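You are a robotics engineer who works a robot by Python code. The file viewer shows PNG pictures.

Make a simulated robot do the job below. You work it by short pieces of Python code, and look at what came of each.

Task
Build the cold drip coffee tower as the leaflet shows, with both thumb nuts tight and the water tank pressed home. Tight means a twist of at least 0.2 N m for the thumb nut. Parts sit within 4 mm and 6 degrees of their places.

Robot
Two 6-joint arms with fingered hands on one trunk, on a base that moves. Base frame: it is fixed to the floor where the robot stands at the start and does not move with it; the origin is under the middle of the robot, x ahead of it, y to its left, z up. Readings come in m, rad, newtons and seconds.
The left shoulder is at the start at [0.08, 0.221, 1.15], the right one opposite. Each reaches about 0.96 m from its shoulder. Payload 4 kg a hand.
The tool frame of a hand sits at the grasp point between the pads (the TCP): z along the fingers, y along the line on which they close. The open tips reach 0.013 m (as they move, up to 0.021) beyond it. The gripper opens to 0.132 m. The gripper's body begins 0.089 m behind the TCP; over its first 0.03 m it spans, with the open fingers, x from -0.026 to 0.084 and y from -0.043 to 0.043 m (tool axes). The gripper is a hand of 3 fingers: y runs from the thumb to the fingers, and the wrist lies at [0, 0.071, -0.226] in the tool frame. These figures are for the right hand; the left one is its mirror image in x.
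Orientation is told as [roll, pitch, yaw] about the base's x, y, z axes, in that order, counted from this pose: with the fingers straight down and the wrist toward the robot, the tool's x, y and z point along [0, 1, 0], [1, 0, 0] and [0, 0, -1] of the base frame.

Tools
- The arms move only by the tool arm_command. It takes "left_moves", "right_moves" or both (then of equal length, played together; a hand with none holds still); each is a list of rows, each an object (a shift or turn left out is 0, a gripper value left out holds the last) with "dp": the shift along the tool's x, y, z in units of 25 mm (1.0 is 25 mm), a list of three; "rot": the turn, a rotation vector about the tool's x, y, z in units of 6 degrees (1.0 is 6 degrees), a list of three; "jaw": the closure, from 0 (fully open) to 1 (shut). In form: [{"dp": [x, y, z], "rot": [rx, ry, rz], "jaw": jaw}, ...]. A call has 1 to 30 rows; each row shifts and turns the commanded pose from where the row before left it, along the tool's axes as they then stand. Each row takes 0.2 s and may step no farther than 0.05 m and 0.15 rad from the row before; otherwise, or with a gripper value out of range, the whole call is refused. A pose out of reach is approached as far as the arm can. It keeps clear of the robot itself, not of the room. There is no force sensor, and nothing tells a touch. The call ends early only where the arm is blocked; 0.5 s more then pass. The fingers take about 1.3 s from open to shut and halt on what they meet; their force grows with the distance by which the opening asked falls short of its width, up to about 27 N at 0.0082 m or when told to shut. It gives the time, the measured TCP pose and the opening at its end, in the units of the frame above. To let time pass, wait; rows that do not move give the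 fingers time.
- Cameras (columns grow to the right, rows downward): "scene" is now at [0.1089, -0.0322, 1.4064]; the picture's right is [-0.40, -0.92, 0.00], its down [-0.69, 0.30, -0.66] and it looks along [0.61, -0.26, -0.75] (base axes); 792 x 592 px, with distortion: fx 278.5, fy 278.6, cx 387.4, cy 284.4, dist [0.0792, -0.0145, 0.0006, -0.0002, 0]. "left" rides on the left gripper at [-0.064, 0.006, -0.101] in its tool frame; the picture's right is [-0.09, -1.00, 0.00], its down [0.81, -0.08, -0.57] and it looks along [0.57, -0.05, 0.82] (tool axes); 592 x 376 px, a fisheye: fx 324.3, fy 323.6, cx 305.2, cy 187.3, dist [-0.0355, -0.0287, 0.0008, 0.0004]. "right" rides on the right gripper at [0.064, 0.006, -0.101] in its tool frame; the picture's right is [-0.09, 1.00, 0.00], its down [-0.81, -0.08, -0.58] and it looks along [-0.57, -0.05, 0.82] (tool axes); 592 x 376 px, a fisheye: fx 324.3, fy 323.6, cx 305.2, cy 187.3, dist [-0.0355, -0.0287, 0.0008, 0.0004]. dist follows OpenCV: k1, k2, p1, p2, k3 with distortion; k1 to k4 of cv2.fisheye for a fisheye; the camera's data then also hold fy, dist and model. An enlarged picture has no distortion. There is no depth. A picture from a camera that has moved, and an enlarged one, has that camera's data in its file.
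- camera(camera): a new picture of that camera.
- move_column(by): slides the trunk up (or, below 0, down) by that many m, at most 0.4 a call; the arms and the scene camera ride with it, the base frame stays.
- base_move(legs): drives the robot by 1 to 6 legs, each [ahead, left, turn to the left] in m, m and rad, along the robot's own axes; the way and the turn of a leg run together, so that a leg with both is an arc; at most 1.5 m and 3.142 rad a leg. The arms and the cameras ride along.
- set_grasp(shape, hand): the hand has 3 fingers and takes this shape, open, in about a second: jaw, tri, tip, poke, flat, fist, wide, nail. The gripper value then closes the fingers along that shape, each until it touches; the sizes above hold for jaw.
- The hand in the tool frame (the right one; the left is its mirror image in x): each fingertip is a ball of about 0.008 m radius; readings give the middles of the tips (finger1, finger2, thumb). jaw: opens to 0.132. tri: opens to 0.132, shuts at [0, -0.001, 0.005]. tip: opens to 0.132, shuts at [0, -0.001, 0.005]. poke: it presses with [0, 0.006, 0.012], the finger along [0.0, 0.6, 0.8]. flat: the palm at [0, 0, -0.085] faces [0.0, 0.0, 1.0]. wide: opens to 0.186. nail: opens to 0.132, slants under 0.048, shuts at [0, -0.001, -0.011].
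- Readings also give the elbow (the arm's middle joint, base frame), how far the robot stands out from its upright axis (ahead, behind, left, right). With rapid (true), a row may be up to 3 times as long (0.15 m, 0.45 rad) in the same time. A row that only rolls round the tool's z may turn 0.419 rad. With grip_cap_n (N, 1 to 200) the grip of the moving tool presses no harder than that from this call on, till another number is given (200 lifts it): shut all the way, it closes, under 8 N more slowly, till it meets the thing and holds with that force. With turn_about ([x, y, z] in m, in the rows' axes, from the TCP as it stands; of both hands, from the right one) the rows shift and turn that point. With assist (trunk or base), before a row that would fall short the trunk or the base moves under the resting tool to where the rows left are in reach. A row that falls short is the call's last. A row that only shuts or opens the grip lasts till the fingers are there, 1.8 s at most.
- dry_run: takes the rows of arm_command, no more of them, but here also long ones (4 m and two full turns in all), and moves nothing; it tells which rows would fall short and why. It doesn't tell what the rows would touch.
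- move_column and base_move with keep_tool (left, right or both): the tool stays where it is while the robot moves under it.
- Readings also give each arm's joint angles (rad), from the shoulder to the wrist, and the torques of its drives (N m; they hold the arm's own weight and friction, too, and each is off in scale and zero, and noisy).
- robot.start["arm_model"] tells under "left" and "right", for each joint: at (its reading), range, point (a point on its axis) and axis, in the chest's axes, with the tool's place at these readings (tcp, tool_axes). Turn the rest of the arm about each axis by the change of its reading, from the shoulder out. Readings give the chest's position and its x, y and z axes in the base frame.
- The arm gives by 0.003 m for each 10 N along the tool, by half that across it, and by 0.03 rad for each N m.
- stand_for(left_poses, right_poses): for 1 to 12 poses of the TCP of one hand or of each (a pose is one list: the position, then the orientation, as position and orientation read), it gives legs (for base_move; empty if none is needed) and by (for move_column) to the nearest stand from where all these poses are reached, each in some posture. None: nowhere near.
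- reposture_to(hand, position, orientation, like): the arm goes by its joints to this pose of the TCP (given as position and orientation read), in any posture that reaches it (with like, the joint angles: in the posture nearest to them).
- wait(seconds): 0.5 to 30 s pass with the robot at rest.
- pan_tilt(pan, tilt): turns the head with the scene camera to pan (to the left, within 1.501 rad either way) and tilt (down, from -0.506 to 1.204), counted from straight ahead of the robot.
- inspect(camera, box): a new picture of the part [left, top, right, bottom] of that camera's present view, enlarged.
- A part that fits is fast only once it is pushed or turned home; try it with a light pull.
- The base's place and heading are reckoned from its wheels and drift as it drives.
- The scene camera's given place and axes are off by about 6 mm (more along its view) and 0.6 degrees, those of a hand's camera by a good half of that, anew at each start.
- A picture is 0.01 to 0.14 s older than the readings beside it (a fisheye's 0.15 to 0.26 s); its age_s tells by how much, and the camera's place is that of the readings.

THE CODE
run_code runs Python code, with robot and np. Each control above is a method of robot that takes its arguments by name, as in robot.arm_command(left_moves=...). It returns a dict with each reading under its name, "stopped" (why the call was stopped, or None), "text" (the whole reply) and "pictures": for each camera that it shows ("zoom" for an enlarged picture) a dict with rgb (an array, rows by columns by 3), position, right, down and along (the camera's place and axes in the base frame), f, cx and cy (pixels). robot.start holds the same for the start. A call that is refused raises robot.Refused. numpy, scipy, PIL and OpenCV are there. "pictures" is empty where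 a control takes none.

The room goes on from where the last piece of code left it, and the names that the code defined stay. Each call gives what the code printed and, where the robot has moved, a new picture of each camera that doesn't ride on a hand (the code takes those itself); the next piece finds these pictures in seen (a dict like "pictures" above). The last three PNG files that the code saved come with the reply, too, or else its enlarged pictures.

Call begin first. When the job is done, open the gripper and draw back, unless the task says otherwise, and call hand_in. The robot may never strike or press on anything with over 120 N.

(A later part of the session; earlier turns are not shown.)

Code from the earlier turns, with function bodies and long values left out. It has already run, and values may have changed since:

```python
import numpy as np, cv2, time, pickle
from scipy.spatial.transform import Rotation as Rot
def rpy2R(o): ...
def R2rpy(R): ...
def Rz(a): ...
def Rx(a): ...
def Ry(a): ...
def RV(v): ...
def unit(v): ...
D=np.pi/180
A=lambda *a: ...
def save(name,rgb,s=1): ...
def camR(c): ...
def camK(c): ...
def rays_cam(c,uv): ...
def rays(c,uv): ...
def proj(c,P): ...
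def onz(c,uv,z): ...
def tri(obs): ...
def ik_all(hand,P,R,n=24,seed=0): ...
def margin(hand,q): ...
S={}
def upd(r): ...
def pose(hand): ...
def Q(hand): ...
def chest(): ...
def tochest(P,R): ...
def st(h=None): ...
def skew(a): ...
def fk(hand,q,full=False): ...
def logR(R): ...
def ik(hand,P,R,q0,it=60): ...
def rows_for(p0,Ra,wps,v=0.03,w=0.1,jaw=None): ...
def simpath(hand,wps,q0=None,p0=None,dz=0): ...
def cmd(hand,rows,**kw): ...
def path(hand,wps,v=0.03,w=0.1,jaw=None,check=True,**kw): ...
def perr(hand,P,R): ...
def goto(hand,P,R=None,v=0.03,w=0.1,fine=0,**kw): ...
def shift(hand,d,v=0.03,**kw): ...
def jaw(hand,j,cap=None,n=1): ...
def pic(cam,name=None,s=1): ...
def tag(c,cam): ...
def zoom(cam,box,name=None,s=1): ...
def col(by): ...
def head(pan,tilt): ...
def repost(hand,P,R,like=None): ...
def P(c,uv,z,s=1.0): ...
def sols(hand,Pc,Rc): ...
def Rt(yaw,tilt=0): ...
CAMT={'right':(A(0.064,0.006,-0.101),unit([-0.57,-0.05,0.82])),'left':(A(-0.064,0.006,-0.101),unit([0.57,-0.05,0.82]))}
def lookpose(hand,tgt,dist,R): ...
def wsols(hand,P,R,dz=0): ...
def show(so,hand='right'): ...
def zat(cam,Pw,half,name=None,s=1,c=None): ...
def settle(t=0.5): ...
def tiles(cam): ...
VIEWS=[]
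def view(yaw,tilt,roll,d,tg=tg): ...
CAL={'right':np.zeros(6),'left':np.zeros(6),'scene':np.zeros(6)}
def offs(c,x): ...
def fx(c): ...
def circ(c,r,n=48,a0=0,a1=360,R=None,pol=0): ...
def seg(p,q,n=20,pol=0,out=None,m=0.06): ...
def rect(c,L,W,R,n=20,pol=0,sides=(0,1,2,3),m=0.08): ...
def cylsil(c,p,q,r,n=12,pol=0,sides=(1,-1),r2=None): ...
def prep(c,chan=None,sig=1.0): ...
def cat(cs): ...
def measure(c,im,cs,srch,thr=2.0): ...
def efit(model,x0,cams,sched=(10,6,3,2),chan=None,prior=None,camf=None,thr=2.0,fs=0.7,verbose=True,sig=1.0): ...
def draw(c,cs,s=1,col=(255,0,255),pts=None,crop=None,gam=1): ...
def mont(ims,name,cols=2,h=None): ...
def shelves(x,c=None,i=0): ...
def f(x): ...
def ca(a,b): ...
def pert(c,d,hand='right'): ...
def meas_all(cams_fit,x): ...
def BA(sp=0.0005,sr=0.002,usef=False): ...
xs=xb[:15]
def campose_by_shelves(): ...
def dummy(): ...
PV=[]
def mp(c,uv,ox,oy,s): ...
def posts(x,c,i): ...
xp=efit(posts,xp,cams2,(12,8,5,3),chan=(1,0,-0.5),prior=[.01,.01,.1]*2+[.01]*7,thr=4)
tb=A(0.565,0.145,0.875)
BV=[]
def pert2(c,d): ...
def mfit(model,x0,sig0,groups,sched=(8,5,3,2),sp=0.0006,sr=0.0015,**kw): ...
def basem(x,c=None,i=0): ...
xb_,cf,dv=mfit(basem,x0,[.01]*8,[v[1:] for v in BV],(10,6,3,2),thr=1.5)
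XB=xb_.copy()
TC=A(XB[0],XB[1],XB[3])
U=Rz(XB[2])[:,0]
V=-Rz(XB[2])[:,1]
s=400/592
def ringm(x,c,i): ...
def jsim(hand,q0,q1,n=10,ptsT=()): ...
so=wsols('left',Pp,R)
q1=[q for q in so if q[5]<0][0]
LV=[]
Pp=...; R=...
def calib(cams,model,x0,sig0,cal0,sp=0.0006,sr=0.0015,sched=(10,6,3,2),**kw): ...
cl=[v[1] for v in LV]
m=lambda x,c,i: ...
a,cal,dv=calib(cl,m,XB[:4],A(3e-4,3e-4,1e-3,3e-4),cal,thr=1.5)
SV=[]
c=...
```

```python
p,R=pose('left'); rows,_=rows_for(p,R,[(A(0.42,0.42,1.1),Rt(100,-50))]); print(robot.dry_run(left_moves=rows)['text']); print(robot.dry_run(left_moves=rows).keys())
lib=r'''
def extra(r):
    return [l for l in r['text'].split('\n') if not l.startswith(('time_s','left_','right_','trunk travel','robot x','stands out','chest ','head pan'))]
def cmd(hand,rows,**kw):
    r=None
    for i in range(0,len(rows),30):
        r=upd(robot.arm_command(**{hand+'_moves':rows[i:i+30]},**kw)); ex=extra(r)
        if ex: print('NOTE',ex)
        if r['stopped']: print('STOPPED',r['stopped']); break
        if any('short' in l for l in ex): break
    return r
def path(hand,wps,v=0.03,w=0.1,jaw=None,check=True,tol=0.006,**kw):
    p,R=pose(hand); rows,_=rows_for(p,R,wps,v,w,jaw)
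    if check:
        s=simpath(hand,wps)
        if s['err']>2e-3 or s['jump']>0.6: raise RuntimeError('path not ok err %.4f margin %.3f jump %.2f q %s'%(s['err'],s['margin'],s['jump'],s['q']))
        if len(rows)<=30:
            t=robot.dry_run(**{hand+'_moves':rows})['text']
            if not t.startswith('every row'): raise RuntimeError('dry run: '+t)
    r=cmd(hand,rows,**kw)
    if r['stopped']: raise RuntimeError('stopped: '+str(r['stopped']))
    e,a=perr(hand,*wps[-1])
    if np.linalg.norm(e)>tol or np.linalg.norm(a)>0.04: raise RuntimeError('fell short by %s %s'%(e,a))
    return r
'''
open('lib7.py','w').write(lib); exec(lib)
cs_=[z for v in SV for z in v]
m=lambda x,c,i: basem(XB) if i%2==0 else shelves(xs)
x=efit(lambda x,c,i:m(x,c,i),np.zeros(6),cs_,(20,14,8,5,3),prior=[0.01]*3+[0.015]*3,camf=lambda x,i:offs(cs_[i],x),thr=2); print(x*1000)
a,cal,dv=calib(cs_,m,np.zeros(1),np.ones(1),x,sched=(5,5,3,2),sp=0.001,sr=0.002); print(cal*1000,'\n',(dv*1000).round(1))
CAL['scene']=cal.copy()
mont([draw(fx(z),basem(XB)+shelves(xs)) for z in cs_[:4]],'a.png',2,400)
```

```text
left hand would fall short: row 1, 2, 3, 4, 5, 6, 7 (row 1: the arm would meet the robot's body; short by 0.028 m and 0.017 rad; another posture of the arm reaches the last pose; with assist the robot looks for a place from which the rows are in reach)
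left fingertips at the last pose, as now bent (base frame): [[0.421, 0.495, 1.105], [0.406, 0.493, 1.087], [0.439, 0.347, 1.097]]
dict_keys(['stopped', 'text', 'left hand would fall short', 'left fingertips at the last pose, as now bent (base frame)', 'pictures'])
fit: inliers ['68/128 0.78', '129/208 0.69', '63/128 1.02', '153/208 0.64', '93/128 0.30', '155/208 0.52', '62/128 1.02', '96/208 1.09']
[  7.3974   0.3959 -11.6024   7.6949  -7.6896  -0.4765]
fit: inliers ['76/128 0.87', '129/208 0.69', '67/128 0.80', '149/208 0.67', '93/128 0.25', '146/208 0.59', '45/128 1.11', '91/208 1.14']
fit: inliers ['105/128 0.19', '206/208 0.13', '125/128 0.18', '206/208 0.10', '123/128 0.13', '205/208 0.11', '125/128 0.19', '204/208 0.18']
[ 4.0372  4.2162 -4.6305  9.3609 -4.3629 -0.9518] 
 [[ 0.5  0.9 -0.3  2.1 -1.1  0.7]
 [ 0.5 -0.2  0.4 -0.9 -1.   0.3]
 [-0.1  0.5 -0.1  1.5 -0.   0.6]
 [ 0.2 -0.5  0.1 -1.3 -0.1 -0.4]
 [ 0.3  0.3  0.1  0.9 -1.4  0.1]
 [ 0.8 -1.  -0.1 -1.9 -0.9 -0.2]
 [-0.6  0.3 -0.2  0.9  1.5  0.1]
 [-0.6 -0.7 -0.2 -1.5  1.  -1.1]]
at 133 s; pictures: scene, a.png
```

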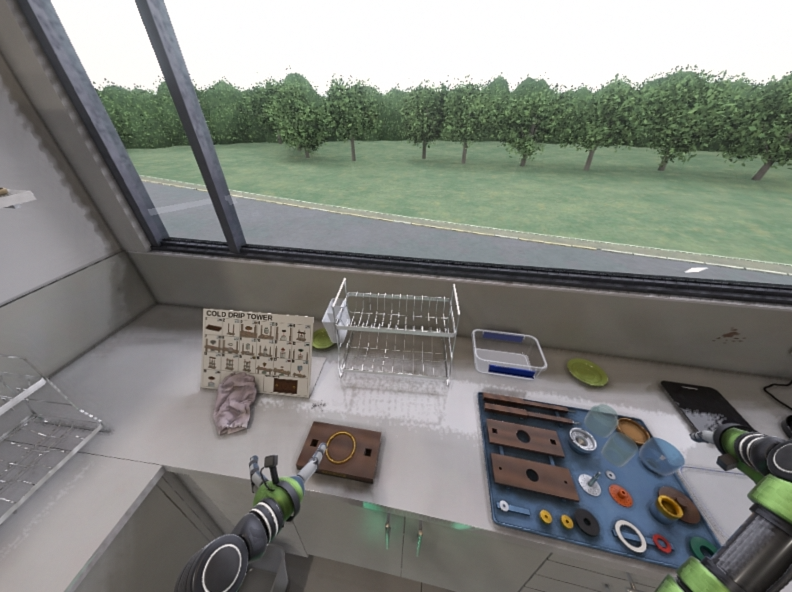

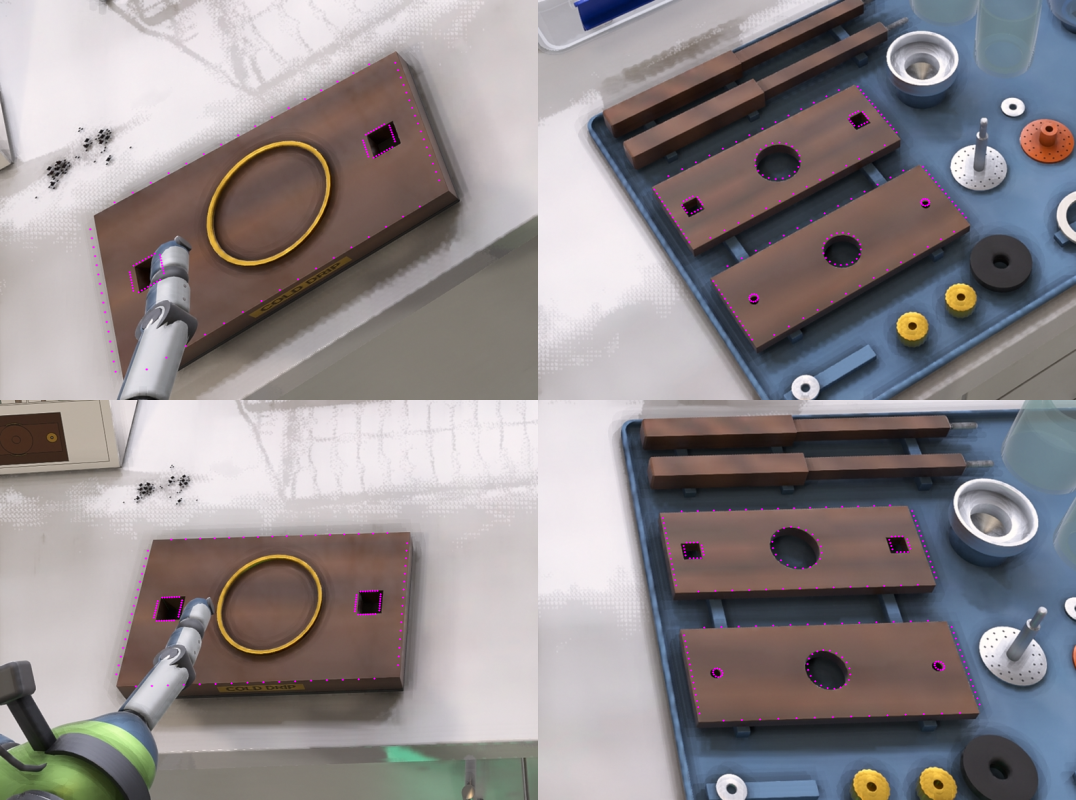

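```python
goto('left',A(0.50,0.25,1.12),Rt(100,-50)); goto('left',A(0.48,0.45,1.12),Rt(115,-40)); st('left')
R=Rt(-90,115); Pp=A(0.55,-0.05,1.38); print(show(wsols('right',Pp,R)))
wps=[(A(0.55,-0.4,1.2),Rt(-130,60)),(Pp,R)]
s=simpath('right',wps); print(s['err'],s['margin'],s['jump'],s['q'])
path('right',wps); head(0,0.75); settle(); st('right')
def grasp(shape,hand='right'): return upd(robot.set_grasp(shape=shape,hand=hand))
ims=[]; HP={}
def handpic(key):
    settle(); p,R=pose('right'); z=zat('scene',p-R[:,2]*0.04,62); HP[key]=z
    print(key,S['right_finger_gap'],S['right_fingertips'])
    ims.append(draw(fx(z),[],pts=p+np.array(S['right_fingertips'])@R.T))
for j in (0,0.4,0.8):
    jaw('right',j); handpic(('jaw',j))
jaw('right',1); handpic(('jaw',1))
mont(ims,'a.png',2,450)
```

```text
NOTE ["left joints allow a turn about the tool's z of: [1.047, -1.222]"]
NOTE ["left joints allow a turn about the tool's z of: [0.524, -1.571]"]
left [0.4804, 0.4497, 1.1195] [-0.699, 0.006, 2.006] gap 0.1321 q [0.775, -0.017, 0.0, 2.213, 0.897, -1.709, 1.333]
t 135.9 base [-0.0003, -0.0022, 0.001] chest [0.0024, -0.0005, 1.4984] stopped None
[([-0.36, -0.15, 0.0, 2.32, 0.99, -0.44, 0.46], 0.24), ([-0.36, -0.15, 0.0, 2.32, -2.15, 0.44, -2.68], 0.24)]
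2.8640387220437875e-06 0.0980110356408197 0.0989678054928434 [-0.363  -0.1516  0.      2.3247  0.9934 -0.4368  0.4619]
NOTE ["right joints allow a turn about the tool's z of: [0.873, -4.712]"]
Traceback (most recent call last):
  File "code31", line 5, in <module>
    path('right',wps); head(0,0.75); settle(); st('right')
    ~~~~^^^^^^^^^^^^^
RuntimeError: fell short by [-0.0063  0.0015 -0.0004] [-0.005  -0.0011  0.0062]
at 142 s; pictures: scene
```

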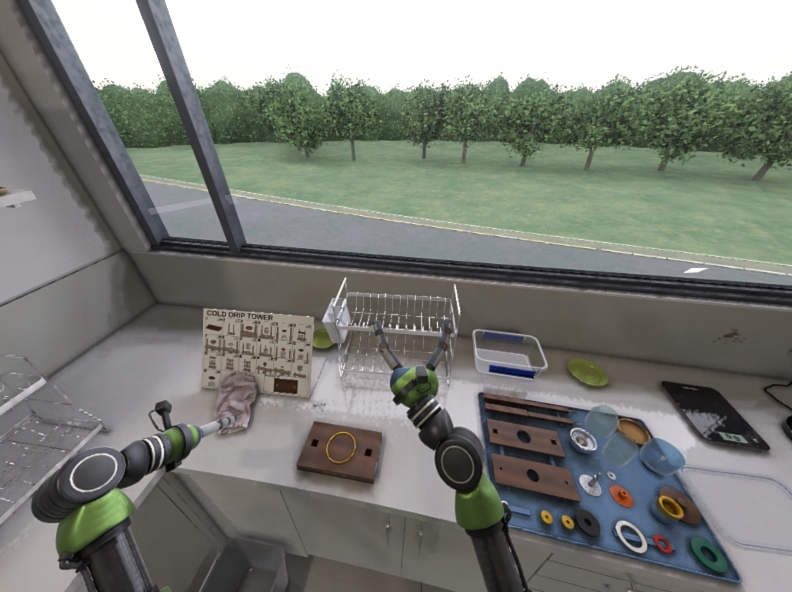

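```python
lib=r'''
def extra(r):
    return [l for l in r['text'].split('\n') if not l.startswith(('time_s','left_','right_','trunk travel','robot x','stands out','chest ','head pan')) and 'joints allow a turn' not in l]
def path(hand,wps,v=0.03,w=0.1,jaw=None,check=True,tol=0.015,corr=0.002,**kw):
    p,R=pose(hand); rows,_=rows_for(p,R,wps,v,w,jaw)
    if check:
        s=simpath(hand,wps)
        if s['err']>2e-3 or s['jump']>0.6: raise RuntimeError('path not ok err %.4f margin %.3f jump %.2f q %s'%(s['err'],s['margin'],s['jump'],s['q']))
        if len(rows)<=30:
            t=robot.dry_run(**{hand+'_moves':rows})['text']
            if not t.startswith('every row'): raise RuntimeError('dry run: '+t)
    r=cmd(hand,rows,**kw)
    if r['stopped']: raise RuntimeError('stopped: '+str(r['stopped']))
    e,a=perr(hand,*wps[-1])
    if np.linalg.norm(e)>tol or np.linalg.norm(a)>0.04: raise RuntimeError('fell short by %s %s'%(e,a))
    if corr and (np.linalg.norm(e)>corr or np.linalg.norm(a)>0.008):
        p,R=pose(hand); r=cmd(hand,rows_for(p,R,[wps[-1]],v,w)[0])
    return r
def goto(hand,P,R=None,v=0.03,w=0.1,**kw):
    if R is None: R=pose(hand)[1]
    return path(hand,[(P,R)],v,w,**kw)
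def nudge(hand,d,rot=(0,0,0),v=0.01,w=0.05,about=None,**kw):
    "open-loop relative move in world axes (rot: world rotation vector, about the point 'about')"
    p,R=pose(hand); Rr=RV(rot); P1=p+np.array(d,float)
    if about is not None: P1=np.array(about)+Rr@(p-about)+np.array(d,float)
    return cmd(hand,rows_for(p,R,[(P1,Rr@R)],v,w)[0],**kw)
def grasp(shape,hand='right'): return upd(robot.set_grasp(shape=shape,hand=hand))
'''
open('lib8.py','w').write(lib); exec(lib)
head(0,0.75)
ims=[]; HP={}
def handpic(key):
    settle(); p,R=pose('right'); z=zat('scene',p-R[:,2]*0.045,62); HP[key]=z
    print(key,S['right_finger_gap'],S['right_fingertips'])
    ims.append(draw(fx(z),[],pts=p+np.array(S['right_fingertips'])@R.T))
for j in (0,0.4,0.8,1):
    jaw('right',j); handpic(('jaw',j))
mont(ims,'a.png',2,450)
```

```text
('jaw', 0) 0.132 [[0.0124, 0.0732, 0.005], [-0.012, 0.0733, 0.0054], [0.0, -0.0752, 0.0045]]
('jaw', 0.4) 0.0794 [[0.0114, 0.0469, 0.0056], [-0.0115, 0.047, 0.0045], [0.0002, -0.0483, 0.004]]
('jaw', 0.8) 0.0264 [[0.0113, 0.0215, 0.0046], [-0.0113, 0.0211, 0.0055], [0.0, -0.0221, 0.0044]]
('jaw', 1) 0.0001 [[0.0115, 0.0005, 0.0026], [-0.0122, 0.0008, 0.0029], [0.0, 0.0002, 0.0004]]
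at 150 s; pictures: scene, a.png
```

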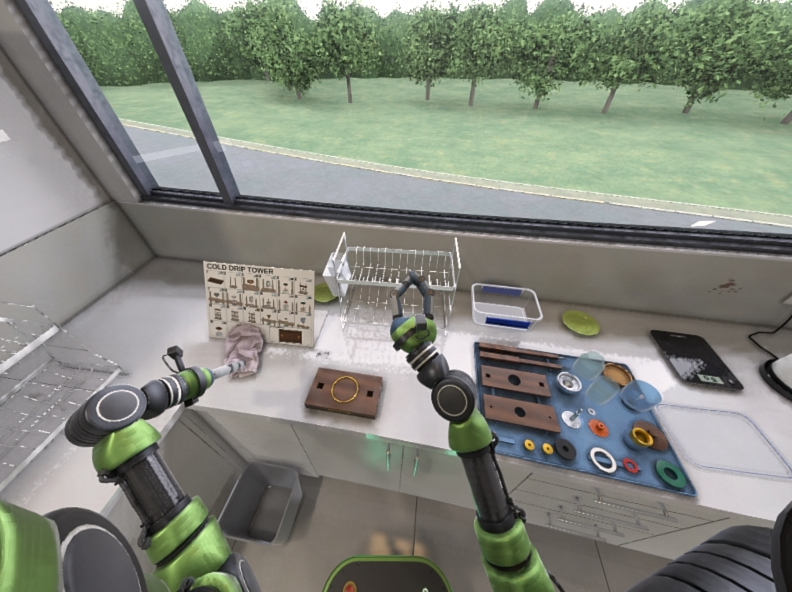

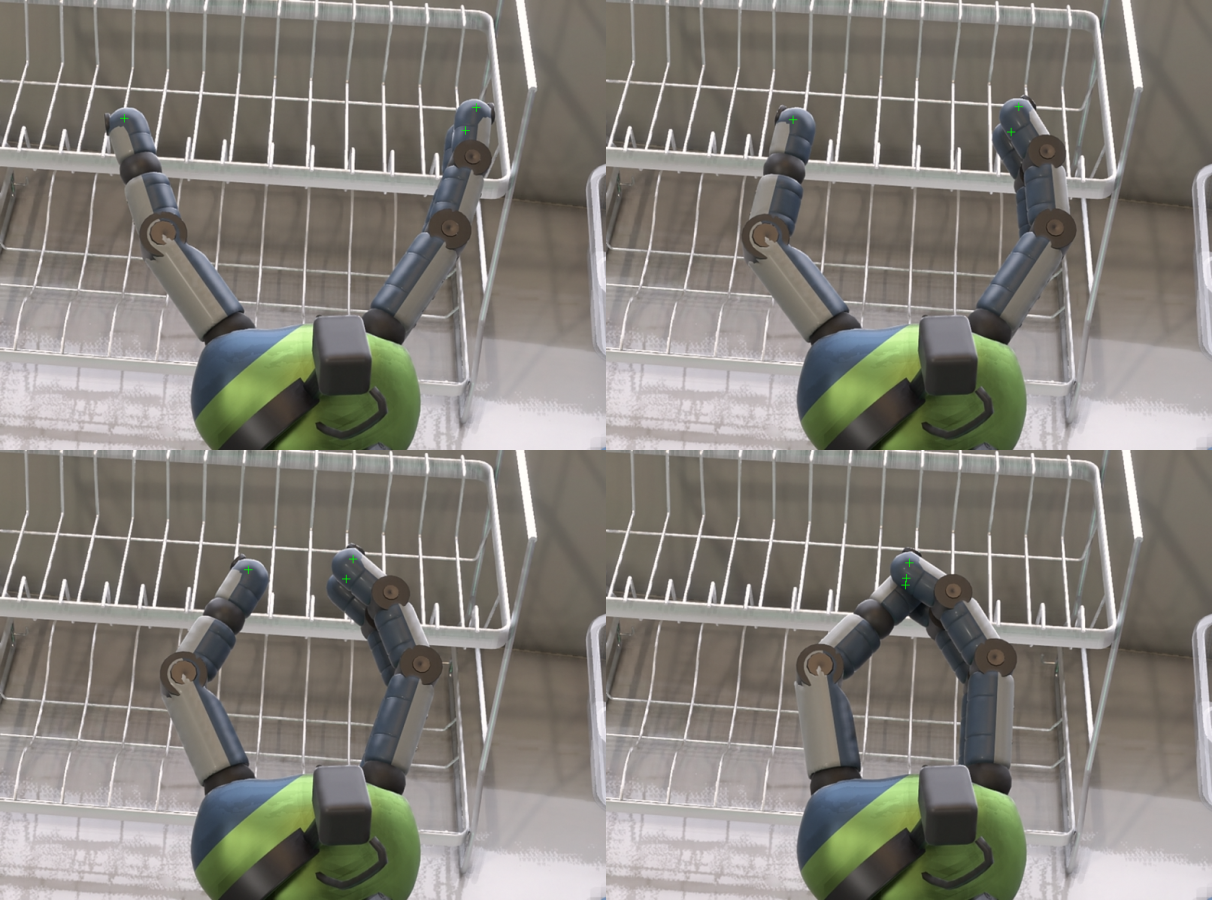

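```python
ims=[]; hs=[]
for sh in ('tri','tip','nail'):
    grasp(sh); print(sh,'open',S['right_fingertips'])
    for j in (0.6,0.8,0.95):
        jaw('right',j); handpic((sh,j))
        if j==0.8: hs.append(pic('right')['rgb'])
mont(ims,'a.png',3,330); mont(hs,'b.png',3,280)
grasp('jaw')
```

```text
tri open [[0.0117, 0.0663, 0.0081], [-0.0117, 0.0655, 0.0082], [0.0002, -0.07, 0.0059]]
('tri', 0.6) 0.0533 [[0.0121, 0.0353, 0.0053], [-0.0117, 0.0344, 0.0053], [-0.0004, -0.0345, 0.0036]]
('tri', 0.8) 0.0264 [[0.0116, 0.0209, 0.005], [-0.0122, 0.0213, 0.005], [0.0002, -0.0223, 0.0041]]
('tri', 0.95) 0.0062 [[0.0127, 0.0107, 0.0055], [-0.0121, 0.012, 0.0051], [0.0005, -0.0109, 0.0037]]
tip open [[0.0126, 0.0728, 0.0059], [-0.0115, 0.0723, 0.0055], [-0.0002, -0.0738, 0.0053]]
('tip', 0.6) 0.0529 [[0.0117, 0.0333, 0.0047], [-0.0118, 0.0342, 0.0049], [-0.0003, -0.0358, 0.0044]]
('tip', 0.8) 0.0268 [[0.0117, 0.0212, 0.0058], [-0.0128, 0.0213, 0.0047], [0.0001, -0.0225, 0.0039]]
('tip', 0.95) 0.006 [[0.0117, 0.011, 0.0056], [-0.0123, 0.0117, 0.0053], [0.0002, -0.0116, 0.0043]]
nail open [[0.0118, 0.0719, 0.0063], [-0.0125, 0.0723, 0.0057], [0.0, -0.0738, 0.0051]]
('nail', 0.6) 0.0534 [[0.0119, 0.0341, -0.0064], [-0.0124, 0.0337, -0.007], [0.0002, -0.0355, -0.0078]]
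('nail', 0.8) 0.0267 [[0.012, 0.0206, -0.0106], [-0.0124, 0.0212, -0.0111], [0.0003, -0.0216, -0.0128]]
('nail', 0.95) 0.0066 [[0.0113, 0.0108, -0.0108], [-0.0119, 0.0117, -0.0115], [0.0002, -0.0118, -0.0115]]
at 173 s; pictures: scene, a.png, b.png
```

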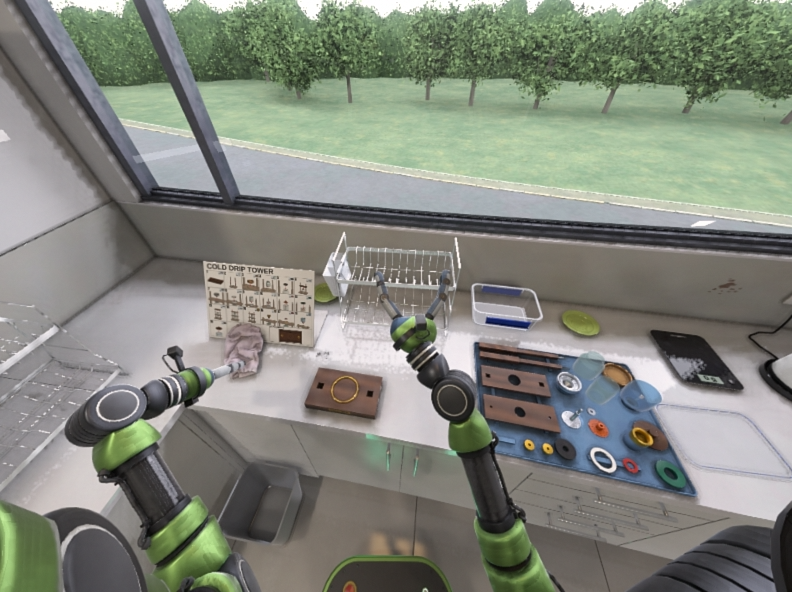

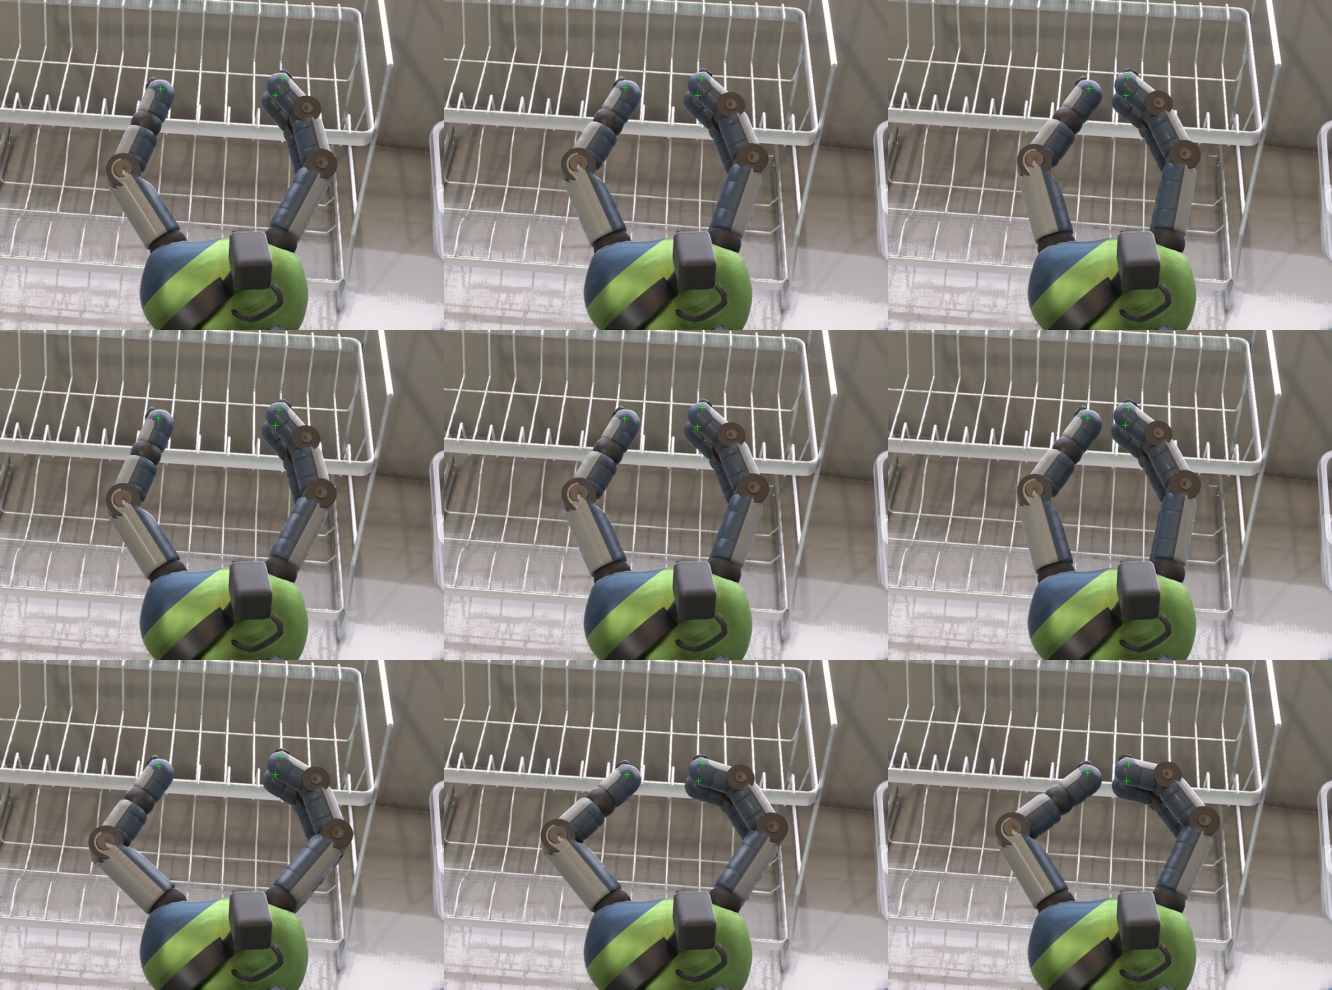

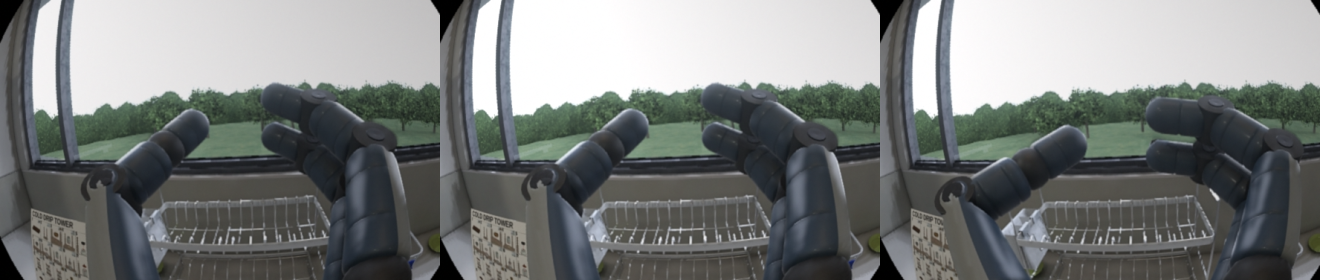

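```python
def ontool(z,uv,xo,hand='right'):
    c=fx(z); p=np.array(z['S'][hand+'_position']); R=rpy2R(z['S'][hand+'_orientation']); d=rays(c,uv)@R; o=(c['position']-p)@R
    return o+d*((xo-o[0])/d[:,0])[:,None]
s=450/HP[('jaw',0)]['rgb'].shape[0]
for j,ox,oy,th,fi in [(0,0,0,[(124,122),(141,166),(163,231),(226,330)],[(474,114),(471,157),(450,228),(384,325)]),
  (0.4,606,0,[(796,122),(787,165),(765,233),(833,330)],[(1018,113),(1046,152),(1055,228),(988,325)]),
  (0.8,0,450,[(250,574),(224,610),(183,671),(226,780)],[(348,562),(391,592),(420,664),(384,775)]),
  (1,606,450,[(905,575),(874,614),(819,664),(833,780)],[(906,565),(952,591),(995,657),(990,775)])]:
    z=HP[('jaw',j)]; f=lambda u:(np.array(u,float)-[ox,oy]+0.5)/s-0.5
    print(j,'thumb',ontool(z,f(th),0.004)[:,1:].round(3).tolist(),'finger',ontool(z,f(fi),0.018)[:,1:].round(3).tolist())
# whole hand and wrist from the left camera and the scene camera
p,R=pose('right'); c=pic('scene'); z1=zat('scene',p-R[:,2]*0.16+R[:,1]*0.03,130,c=c)
c=pic('left'); print(proj(fx(c),p))
_,_,pts,_=fk('right',Q('right'),True); cc,M=chest(); pts=cc+pts@M.T
print((pts-p)@R)
save('a.png',draw(fx(z1),[],pts=np.vstack([pts[3:],p])))
```

```text
0 thumb [[-0.075, 0.001], [-0.067, -0.019], [-0.058, -0.048], [-0.032, -0.09]] finger [[0.071, -0.001], [0.068, -0.02], [0.058, -0.051], [0.029, -0.091]]
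0.4 thumb [[-0.047, 0.001], [-0.05, -0.019], [-0.059, -0.049], [-0.031, -0.09]] finger [[0.045, -0.0], [0.056, -0.018], [0.057, -0.051], [0.029, -0.091]]
0.8 thumb [[-0.021, 0.0], [-0.032, -0.016], [-0.049, -0.044], [-0.032, -0.09]] finger [[0.019, -0.0], [0.036, -0.014], [0.046, -0.045], [0.029, -0.091]]
1 thumb [[-0.001, -0.0], [-0.014, -0.018], [-0.037, -0.041], [-0.031, -0.09]] finger [[-0.001, -0.002], [0.017, -0.013], [0.034, -0.042], [0.029, -0.091]]
[[670.3253 296.372 ]]
[[ 0.402   0.1711 -0.3364]
 [ 0.308   0.1716 -0.38  ]
 [ 0.2133  0.1777 -0.4405]
 [-0.0273  0.1787 -0.552 ]
 [-0.0431  0.1392 -0.4442]
 [ 0.0016  0.0711 -0.2263]
 [ 0.0018  0.0261 -0.1727]]
at 173 s; pictures: a.png
```

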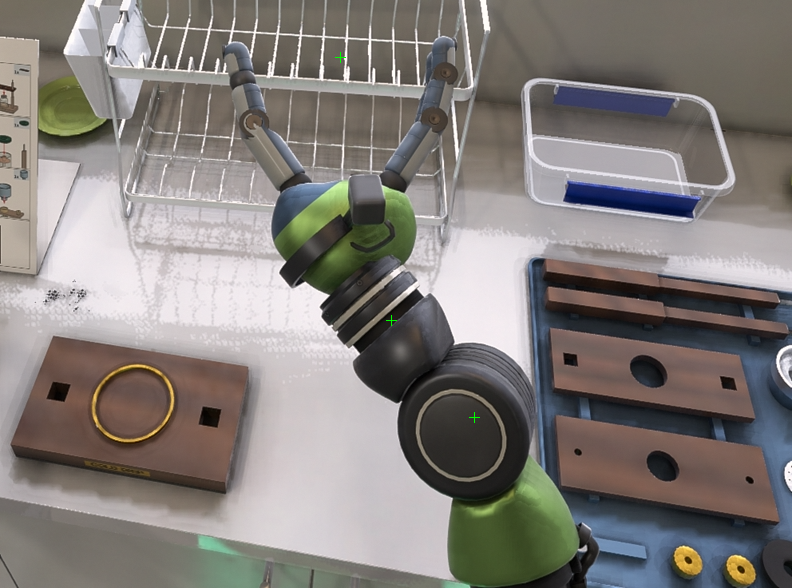

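```python
lib=r'''
_G=A(0,0.0264,0.0794,0.132)
def handsph(hand,gap,nail=False):
    "spheres (x,y,z,r) in the tool frame, and labels"
    ty=gap/2+0.008; it=lambda *v:np.interp(gap,_G,v)
    tip=A(ty,0.005); dip=A(it(0.022,0.035,0.054,0.068),it(-0.013,-0.013,-0.016,-0.017)); pip=A(it(0.038,0.048,0.058,0.058),it(-0.042,-0.044,-0.049,-0.049)); bs=A(0.031,-0.09)
    if nail: tip=A(ty,-0.011); dip=A(ty+0.02,-0.019); pip=A(ty+0.04,-0.048)
    o=[]; L=[]
    for x,s,nm in((0.012,1,'f1'),(-0.012,1,'f2'),(0,-1,'th')):
        for a,b,r0,r1,n,k in((tip,dip,0.008,0.009,4,'d'),(dip,pip,0.0095,0.0105,4,'m'),(pip,bs,0.0115,0.011,5,'p')):
            for t in np.arange(n)/n:
                q=a+(b-a)*t; o.append((x,s*q[0],q[1],r0+(r1-r0)*t)); L.append(nm+k+('0' if t==0 else ''))
    for y in(-0.018,0,0.018): o.append((0,y,-0.114,0.029)); L.append('palm')
    for x,z,r in((0.068,-0.103,0.018),(0.074,-0.113,0.017),(0.045,-0.112,0.012),(0.05,-0.135,0.012)): o.append((x if hand=='right' else -x,0.006,z,r)); L.append('cam')
    for t in np.linspace(0,1,5): o.append((0,0.0+0.071*t,-0.14-0.086*t,0.035+0.015*t*t)); L.append('wrist')
    return np.array(o),L
def box(c,h,yaw=0,R=None): return ('box',np.array(c,float),np.array(h,float),Rz(yaw) if R is None else R)
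def cyl(x,y,z0,z1,r): return ('cyl',A(x,y,(z0+z1)/2),r,(z1-z0)/2)
def sdf(o,P):
    if o[0]=='box': q=np.abs((P-o[1])@o[3])-o[2]
    else: d=P-o[1]; q=np.c_[np.hypot(d[:,0],d[:,1])-o[2],np.abs(d[:,2])-o[3]]
    return np.linalg.norm(np.maximum(q,0),axis=1)+np.minimum(q.max(1),0)
ENV={}
def bodysph(hand,P,R,gap,q=None,held=None,nail=False,dz=0):
    s,L=handsph(hand,gap,nail); L=list(L)
    if held is not None: s=np.vstack([s,held]); L+=['held']*len(held)
    W=np.c_[np.array(P)+s[:,:3]@R.T,s[:,3]]
    if q is not None:
        c,M=chest(); pts=c+A(0,0,dz)+fk(hand,q,True)[2]@M.T; ex=[]
        for t in np.linspace(0,1,5): ex.append(np.r_[pts[5]+(pts[4]-pts[5])*t,0.048]); L.append('fore')
        for t in (0.5,1): ex.append(np.r_[pts[4]+(pts[3]-pts[4])*t,0.065]); L.append('elbow')
        for t in (0.3,0.6): ex.append(np.r_[pts[3]+(pts[1]-pts[3])*t,0.06]); L.append('upper')
        W=np.vstack([W,ex])
    return W,L
def clear(hand,P,R,gap,q=None,held=None,skip=(),nail=False,dz=0,other=False):
    W,L=bodysph(hand,P,R,gap,q,held,nail,dz); out={}
    for k,o in ENV.items():
        if k.startswith(tuple(skip)) and skip: continue
        d=sdf(o,W[:,:3])-W[:,3]; i=d.argmin(); out[k]=(d[i],L[i])
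    if other:
        oh='left' if hand=='right' else 'right'; W2,L2=bodysph(oh,*pose(oh),S[oh+'_finger_gap'],Q(oh))
        d=np.linalg.norm(W[:,None,:3]-W2[None,:,:3],axis=2)-W[:,3:]-W2[:,3]; i,j=np.unravel_index(d.argmin(),d.shape); out['otherarm']=(d[i,j],L[i]+'/'+L2[j])
    return out
def near(out,n=4): return ', '.join('%s %.1f(%s)'%(k,v[0]*1000,v[1]) for k,v in sorted(out.items(),key=lambda kv:kv[1][0])[:n])
def check(hand,wps,gap=None,held=None,skip=(),q0=None,p0=None,nail=False,dz=0,pr=True,other=True):
    gap=S[hand+'_finger_gap'] if gap is None else gap
    s=simpath(hand,wps,q0,p0,dz); _,ps=rows_for(*(pose(hand) if p0 is None else p0),wps,0.02,0.06); best={}
    for (P,R),q in zip(ps,s['qs']):
        for k,v in clear(hand,P,R,gap,q,held,skip,nail,dz,other).items():
            if k not in best or v[0]<best[k][0]: best[k]=v
    s['clear']=min(v[0] for v in best.values()); s['near']=near(best)
    if pr: print('path err %.4f margin %.2f jump %.2f minq1 %.2f q %s | %s'%(s['err'],s['margin'],s['jump'],s['qs'][:,1].min(),s['q'].round(2),s['near']))
    return s
def jcheck(hand,q1,q0=None,gap=None,held=None,skip=(),n=30,pr=True):
    q0=Q(hand) if q0 is None else np.array(q0); gap=S[hand+'_finger_gap'] if gap is None else gap; c,M=chest(); best={}; zs=[]
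    for t in np.linspace(0,1,n):
        q=q0*(1-t)+np.array(q1)*t; p,R=fk(hand,q); zs.append(M@R)
        for k,v in clear(hand,c+M@p,M@R,gap,q,held,skip,other=True).items():
            if k not in best or v[0]<best[k][0]: best[k]=v
    if pr: print('joint path |',near(best))
    return min(v[0] for v in best.values()),zs
def safe(hand,wps,minc=0.01,gap=None,held=None,skip=(),nail=False,**kw):
    s=check(hand,wps,gap,held,skip,nail=nail)
    if s['clear']<minc: raise RuntimeError('too close: '+s['near'])
    return path(hand,wps,**kw)
def setgap(hand,g,cap=None): return jaw(hand,np.clip(1-g/0.132,0,1),cap)
'''
open('lib9.py','w').write(lib); exec(lib)
yw=XB[2]; ZC=0.851
def TW(u,v,z): return A(TC[0],TC[1],0)+U*u+V*v+A(0,0,z)
ENV['counter']=box(TW(-0.3,0.21,ZC-0.4),(1.5,0.32,0.4),yw)
ENV['counterL']=box(TW(0.84,-0.6,ZC-0.4),(0.32,1.0,0.4),yw)
ENV['base']=box(TW(0,0,0.865),(0.114,0.0645,0.0141),yw)
cS=fx(SV[3][0]); cfull=fx(pic('scene'))
print('leaflet',onz(cfull,[[207,337],[313,346]],ZC),'rack',onz(cfull,[[341,338],[449,342]],ZC),'box',onz(cfull,[[476,322],[531,329]],ZC),'cloth',onz(cfull,[[226,370],[232,379],[257,372]],ZC))
print('edge',[(p-TC)@V for p in onz(cfull,[[300,433],[440,461],[700,507]],ZC)])
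print('tray',onz(cfull,[[475,344],[640,362],[696,494],[487,451]],0.86))
ENV['leaflet']=box((0.86,0.48,1.0),(0.10,0.21,0.16),-0.1)
ENV['cloth']=box((0.71,0.52,0.88),(0.09,0.08,0.05),0)
ENV['rack']=box((0.97,-0.04,1.0),(0.17,0.22,0.2),-0.06)
ENV['tub']=box((0.90,-0.48,0.89),(0.08,0.13,0.045),-0.1)
ENV['tray']=box((0.545,-0.565,0.845),(0.26,0.19,0.010),yw)
for k,(x,y,a) in (('postA',xp[0:3]),('postB',xp[3:6])):
    e=Rz(a)[:,0]; ENV[k+'1']=box(A(x,y,xp[6])-e*0.0655,(0.0655,0.01,0.01),a); ENV[k+'2']=box(A(x,y,xp[6])+e*0.082,(0.082,0.007,0.007),a)
ENV['mid']=box((xs[0],xs[1],xs[6]-0.006),(0.1042,0.0377,0.006),xs[2]); ENV['top']=box((xs[3],xs[4],xs[7]-0.005),(0.1042,0.0377,0.005),xs[5])
ENV['funnel']=cyl(0.595,-0.597,0.855,0.90,0.035); ENV['carafe']=cyl(0.66,-0.695,0.855,0.96,0.037); ENV['tube']=cyl(0.572,-0.685,0.855,0.95,0.03); ENV['tank']=cyl(0.55,-0.775,0.855,0.96,0.04)
ENV['filter']=cyl(0.492,-0.565,0.855,0.94,0.01); ENV['valve']=cyl(0.435,-0.705,0.855,0.91,0.022)
def postgrasp(k,s=0.028,tilt=-10):
    x,y,a=xp[3*k:3*k+3]; e=Rz(a)[:,0]; R=Rt(a/D-90,tilt); return A(x,y,xp[6]+0.0005)+e*s-R[:,2]*0.005,R
for k in (1,0):
    for tilt in (-15,-10,0):
        Pg,Rg=postgrasp(k,tilt=tilt); so=wsols('right',Pg,Rg); print(k,tilt,Pg,show(so),near(clear('right',Pg,Rg,0.02,so[0] if so else None)))
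for u in (0.0843,-0.0843):
    for yaw in (yw/D-180,yw/D-90):
        for z in (1.01,1.06):
            R=Rt(yaw,80); Pp=TW(u,0,z); so=wsols('right',Pp,R); print(u,round(yaw),z,show(so),near(clear('right',Pp,R,0.014,so[0] if so else None),2))
dummy()
```

```text
leaflet [[0.8004 0.709  0.851 ]
 [0.7533 0.2901 0.851 ]] rack [[ 0.7905  0.187   0.851 ]
 [ 0.7733 -0.2401  0.851 ]] box [[ 0.8755 -0.3686  0.851 ]
 [ 0.8421 -0.5791  0.851 ]] cloth [[0.656  0.5745 0.851 ]
 [0.6213 0.5392 0.851 ]
 [0.6462 0.464  0.851 ]]
edge [np.float64(-0.13657732661101493), np.float64(-0.13862181228142784), np.float64(-0.1091711587814397)]
tray [[ 0.7589 -0.3357  0.86  ]
 [ 0.696  -0.8895  0.86  ]
 [ 0.322  -0.776   0.86  ]
 [ 0.3977 -0.2834  0.86  ]]
1 -15 [ 0.6773 -0.4995  0.8787] [] postA2 0.0(thd), postB2 3.0(f2d0), tray 7.8(f1d0), mid 8.5(f1m0)
1 -10 [ 0.6774 -0.499   0.8788] [] postA2 0.2(thd), postB2 3.0(f1d0), tray 8.8(f1d0), mid 9.6(f1m0)
1 0 [ 0.6775 -0.4982  0.8789] [([0.47, 0.72, 0.0, 0.56, 0.33, -0.62, 2.64], 0.37), ([0.47, 0.72, 0.0, 0.56, -2.81, 0.62, -0.51], 0.05)] postA2 0.4(thd), postB2 3.0(f2d0), postB1 9.9(f2d0), tray 10.9(f1d0)
0 -15 [ 0.7179 -0.5063  0.8787] [] postB2 -2.0(f1d), postA2 3.0(thd0), tray 7.8(f1d0), postA1 10.3(f2d0)
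0 -10 [ 0.718  -0.5058  0.8788] [] postB2 -1.3(f1d), postA2 3.0(thd0), tray 8.8(f1d0), postA1 10.1(f2d0)
0 0 [ 0.7182 -0.505   0.8789] [] postB2 0.4(f1d), postA2 3.0(thd0), postB1 8.0(f2d), postA1 9.9(f2d0)
0.0843 -100 1.01 [([-1.0, 0.36, 0.0, 0.99, 1.43, 0.46, 0.34], 0.87), ([-1.0, 0.36, 0.0, 0.99, -1.71, -0.46, -2.8], 0.2)] base 110.2(f2d0), counter 138.3(f2d0)
0.0843 -100 1.06 [([-1.0, 0.31, 0.0, 1.21, 1.77, 0.47, -0.04], 0.87)] leaflet 152.8(thd0), base 160.2(f2d0)
0.0843 -10 1.01 [] base 110.2(f2d0), counter 138.3(f2d0)
0.0843 -10 1.06 [([-0.39, 0.62, 0.0, 0.72, 1.41, -1.69, -0.14], 0.32), ([-0.39, 0.62, 0.0, 0.72, -1.74, 1.69, 3.0], 0.0)] rack 141.6(wrist), leaflet 143.8(f1m0)
-0.0843 -100 1.01 [([-0.81, -0.08, 0.0, 1.55, 1.7, 0.27, 0.01], 1.02)] base 110.2(f2d0), counter 138.3(f2d0)
-0.0843 -100 1.06 [([-0.81, -0.1, 0.0, 1.72, 2.16, 0.32, -0.46], 0.7), ([-0.81, -0.1, 0.0, 1.72, -0.98, -0.32, 2.68], 0.33)] base 160.2(f2d0), counter 188.3(f2d0)
-0.0843 -10 1.01 [([-0.1, 0.4, 0.0, 0.93, 1.32, -1.96, -0.21], 0.05), ([-0.1, 0.4, 0.0, 0.93, -1.82, 1.96, 2.93], 0.05)] base 110.2(f2d0), counter 138.3(f2d0)
-0.0843 -10 1.06 [([-0.1, 0.35, 0.0, 1.15, 1.39, -2.0, -0.02], 0.01)] rack 159.5(wrist), base 160.2(f2d0)
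at 173 s; pictures: none, as the robot has not moved
```

```python
lib=r'''
def camaxes(hand):
    cp,al=CAMT[hand]; rt=unit([-0.09,-1.0 if hand=='left' else 1.0,0]); rt=unit(rt-al*(rt@al)); return np.array([rt,np.cross(al,rt),al]).T
def obspose(hand,tgt,az,el,dist,roll,ou=0,ov=0):
    "camera at azimuth az (deg, from +V toward +U), elevation el; target seen at picture angles ou, ov (deg)"
    d=-(np.cos(el*D)*(V*np.cos(az*D)+U*np.sin(az*D))+A(0,0,np.sin(el*D))); cpos=np.array(tgt)-d*dist
    r=unit(np.cross(d,[0,0,1])); Rc=np.array([r,np.cross(d,r),d]).T@Rz(roll*D)@Rx(ov*D)@Ry(-ou*D)
    R=Rc@camaxes(hand).T; return cpos-R@CAMT[hand][0],R
def findobs(hand,tgt,azs,els,dists,rolls=range(-90,91,30),ous=(0,),ovs=(-20,0,15),dz=0,q0=None,gap=0.132,top=6,minc=0.02,other=False):
    out=[]; q0=Q(hand) if q0 is None else q0
    import itertools
    for az,el,dist,roll,ou,ov in itertools.product(azs,els,dists,rolls,ous,ovs):
        Pp,R=obspose(hand,tgt,az,el,dist,roll,ou,ov)
        if min(v[0] for v in clear(hand,Pp,R,gap,other=other).values())<minc: continue
        q,e=ik(hand,*tochest(Pp-A(0,0,dz),R),q0,30)
        if e>5e-4 or q[1]<-0.45: continue
        cl=clear(hand,Pp,R,gap,q,dz=dz,other=other)
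        if min(v[0] for v in cl.values())<minc: continue
        out.append((margin(hand,q),(az,el,dist,roll,ou,ov),Pp,R,q,near(cl,2)))
    out.sort(key=lambda o:-o[0])
    for o in out[:top]: print('%.2f'%o[0],o[1],o[2].round(3),o[4].round(2),o[5])
    return out
'''
open('lib10.py','w').write(lib); exec(lib)
dz=-0.1
for k in (1,0):
    for tilt in (-15,-10,0):
        Pg,Rg=postgrasp(k,tilt=tilt); so=wsols('right',Pg,Rg,dz); print(k,tilt,show(so))
for u in (0.0843,-0.0843):
        for z in (1.01,1.06):
            R=Rt(yw/D-180,80); Pp=TW(u,0,z); so=wsols('right',Pp,R,dz); print(u,z,show(so))
for az in (90,105,120):
    print(az); o=findobs('left',TW(0.0843,0,0.885),[az],[25,35],[0.24,0.3],ous=(-15,0,15),dz=dz,top=4)
dummy()
```

```text
1 -15 [([0.56, 0.69, 0.0, 0.87, 0.53, -1.03, 2.69], 0.31), ([0.56, 0.69, 0.0, 0.87, -2.62, 1.03, -0.45], 0.25)]
1 -10 [([0.53, 0.66, 0.0, 0.94, 0.43, -1.02, 2.72], 0.28), ([0.53, 0.66, 0.0, 0.94, -2.71, 1.02, -0.42], 0.15)]
1 0 [([0.47, 0.61, 0.0, 1.04, 0.23, -0.99, 2.78], 0.22)]
0 -15 [([0.54, 0.92, 0.0, 0.44, 0.59, -0.84, 2.58], 0.4), ([0.53, 0.92, 0.0, 0.44, -2.55, 0.84, -0.56], 0.31)]
0 -10 [([0.51, 0.86, 0.0, 0.59, 0.47, -0.86, 2.66], 0.34), ([0.51, 0.85, 0.0, 0.59, -2.68, 0.86, -0.48], 0.19)]
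0 0 [([0.45, 0.78, 0.0, 0.74, 0.24, -0.86, 2.77], 0.24)]
0.0843 1.01 [([-1.0, 0.3, 0.0, 1.37, 2.04, 0.52, -0.35], 0.82), ([-1.0, 0.3, 0.0, 1.37, -1.1, -0.52, 2.79], 0.21)]
0.0843 1.06 [([-1.0, 0.31, 0.0, 1.5, 2.23, 0.59, -0.57], 0.63), ([-1.0, 0.31, 0.0, 1.5, -0.91, -0.59, 2.57], 0.44)]
-0.0843 1.01 [([-0.81, -0.1, 0.0, 1.86, -0.7, -0.42, 2.37], 0.63), ([-0.81, -0.1, 0.0, 1.86, 2.44, 0.42, -0.77], 0.42)]
-0.0843 1.06 [([-0.81, -0.08, 0.0, 1.99, -0.53, -0.54, 2.19], 0.58), ([-0.81, -0.08, 0.0, 1.99, 2.61, 0.54, -0.95], 0.26)]
90
0.23 (90, 35, 0.24, -90, 0, 15) [0.629 0.321 0.957] [ 0.62  0.36  0.    1.1   1.77 -1.77  0.95] counter 33.0(f1d0), cloth 35.7(f2p0)
0.20 (90, 35, 0.24, -90, -15, 15) [0.626 0.307 0.985] [ 0.6   0.37  0.    1.01  2.   -1.81  1.02] counter 53.7(f1d0), cloth 57.2(f2p)
0.16 (90, 35, 0.3, -90, -15, 15) [0.634 0.355 1.02 ] [ 0.66  0.47  0.    0.96  2.01 -1.85  1.1 ] cloth 42.2(f2m), leaflet 81.5(f2d0)
0.05 (90, 35, 0.24, -90, -15, 0) [0.596 0.308 0.982] [ 0.62  0.44  0.    0.95  1.92 -1.96  1.23] counter 50.4(f1d0), cloth 59.8(f2p)
105
0.50 (105, 35, 0.24, -90, 15, 15) [0.6   0.352 0.934] [ 0.66  0.11  0.    1.51  1.55 -1.51  0.98] cloth 20.6(f2d0), counter 21.2(f1d0)
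0.47 (105, 35, 0.24, -90, 0, 15) [0.603 0.331 0.957] [ 0.65  0.13  0.    1.42  1.79 -1.53  0.99] counter 33.0(f1d0), cloth 46.5(f2m0)
0.44 (105, 35, 0.24, -90, -15, 15) [0.603 0.317 0.985] [ 0.63  0.14  0.    1.33  2.03 -1.56  1.01] counter 53.7(f1d0), cloth 67.1(f2m)
0.40 (105, 35, 0.3, -90, -15, 15) [0.598 0.366 1.02 ] [ 0.72  0.2   0.    1.35  2.03 -1.61  1.12] cloth 37.8(f2d), counter 88.1(f1d0)
120
0.77 (120, 35, 0.24, -90, 15, 15) [0.566 0.354 0.934] [ 0.65 -0.1   0.    1.75  1.52 -1.24  1.01] counter 21.2(f1d0), cloth 61.5(f2d0)
0.74 (120, 35, 0.24, -90, 0, 15) [0.574 0.335 0.957] [ 0.64 -0.08  0.    1.66  1.8  -1.26  0.96] counter 33.0(f1d0), cloth 63.4(f2d0)
0.70 (120, 35, 0.24, -90, -15, 15) [0.578 0.321 0.985] [ 0.62 -0.07  0.    1.57  2.07 -1.31  0.91] counter 53.7(f1d0), cloth 78.4(f2d0)
0.64 (120, 35, 0.3, -90, 0, 15) [0.557 0.381 0.992] [ 0.77 -0.04  0.    1.72  1.77 -1.37  1.08] cloth 58.4(f2d0), counter 67.4(f1d0)
at 173 s; pictures: none, as the robot has not moved
```

```python
NOM={}
for h,L in (('right',[v['full'] for v in VIEWS]+[v[0] for v in PV]+[v[0] for v in BV]),('left',[v[0] for v in LV])):
    t=np.array([rpy2R(c['S'][h+'_orientation']).T@(c['position']-c['S'][h+'_position']) for c in L]); Rs=Rot.from_matrix([rpy2R(c['S'][h+'_orientation']).T@camR(c) for c in L]); Rm=Rs.mean()
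    print(h,t.mean(0),t.std(0),(Rm.inv()*Rs).as_rotvec().std(0)); NOM[h]=(t.mean(0),Rm.as_matrix())
mir=np.diag([-1,1,1.]); tn=(NOM['right'][0]*15+mir@NOM['left'][0]*7)/22; print(tn)
NOM['right']=(tn,NOM['right'][1]); NOM['left']=(mir@tn,NOM['left'][1])
lib=r'''
def toolof(c):
    "best estimate of the tool pose for a hand picture"
    h=c['cam']; R=rpy2R(c['S'][h+'_orientation']); p1=np.array(c['S'][h+'_position']); p2=np.array(c.get('rawpos',c['position']))-R@NOM[h][0]
    return (p1+p2)/2,R
def renom(c):
    h=c['cam']; p,R=toolof(c); d=dict(c); d['rawpos']=c.get('rawpos',c['position']); d['position']=p+R@NOM[h][0]; d['right'],d['down'],d['along']=(R@NOM[h][1]).T; return d
def fx(c):
    if c.get('fixed'): return c
    d=offs(c if c['cam']=='scene' else renom(c),CAL[c['cam']]); d['fixed']=True; return d
def intool(c):
    "hand picture with its camera placed in the tool frame"
    h=c['cam']; d=dict(c); d['position']=NOM[h][0]; d['right'],d['down'],d['along']=NOM[h][1].T; d=offs(d,CAL[h]); d['fixed']=True; return d
'''
open('lib11.py','w').write(lib); exec(lib)
cr=[renom(v['mid']) for v in VIEWS]+[renom(v[1]) for v in BV]
m=lambda x,c,i: shelves(x[:15]) if i<9 else basem(x[15:])
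t0=time.time()
a,cal,dv=calib(cr,m,np.r_[xs,XB],np.full(23,0.005),CAL['right'],sp=0.0005,sr=0.0007,sched=(6,5,3,2),thr=1.5); print(a,'\n',cal*1000,'\n',(dv*1000).round(1),time.time()-t0)
```

```text
right [ 0.0641  0.0064 -0.1008] [0.0009 0.0006 0.0008] [0.0012 0.002  0.0015]
left [-0.0633  0.006  -0.1013] [0.001  0.0012 0.0006] [0.0011 0.0015 0.0009]
[ 0.0638  0.0063 -0.1009]
fit: inliers ['148/208 0.48', '94/208 1.05', '125/208 0.84', '77/208 1.10', '147/208 0.58', '154/208 0.66', '131/208 0.49', '93/208 1.01', '186/208 0.45', '83/128 0.88', '128/128 0.30', '82/128 0.65', '104/128 0.28']
fit: inliers ['190/208 0.13', '167/208 0.21', '186/208 0.21', '150/208 0.18', '178/208 0.10', '179/208 0.18', '170/208 0.26', '157/208 0.15', '204/208 0.16', '115/128 0.17', '128/128 0.15', '128/128 0.10', '128/128 0.11']
[ 0.6069 -0.4297  1.4046  0.5021 -0.4112  1.4044  0.8746  0.8726  0.2094  0.0758  0.0848  0.0197  0.0159  0.0149  0.0036  0.5631  0.1435  1.4042
  0.8795  0.2286  0.1292  0.0846  0.0204] 
 [-5.0719  0.3003  3.9477 -0.5743  5.7061  6.3559] 
 [[-0.   0.4  0.2  0.2 -0.   0.2]
 [ 0.3 -0.5  0.2 -0.3 -0.1 -0.2]
 [-0.6 -0.1  0.2  0.2  0.3 -0.2]
 [-0.4  0.6 -0.2  0.5  0.2  0. ]
 [ 0.3 -0.2  0.3 -0.  -0.2 -0.2]
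 [-0.4 -0.  -0.5 -0.1  0.3 -0.3]
 [ 0.4  0.1  0.3  0.4 -0.2 -0.1]
 [ 0.2 -0.6 -0.5 -0.3 -0.1  0.1]
 [ 0.2  0.3 -0.   0.  -0.2  0.7]
 [ 0.2  0.5 -0.2  0.3 -0.1 -0. ]
 [-0.1 -0.2  0.4 -0.1 -0.  -0. ]
 [-0.3 -0.6 -0.  -0.4  0.2  0.1]
 [ 0.3  0.3 -0.3  0.2 -0.1  0.2]] 120.55071592330933
at 173 s; pictures: none, as the robot has not moved
```

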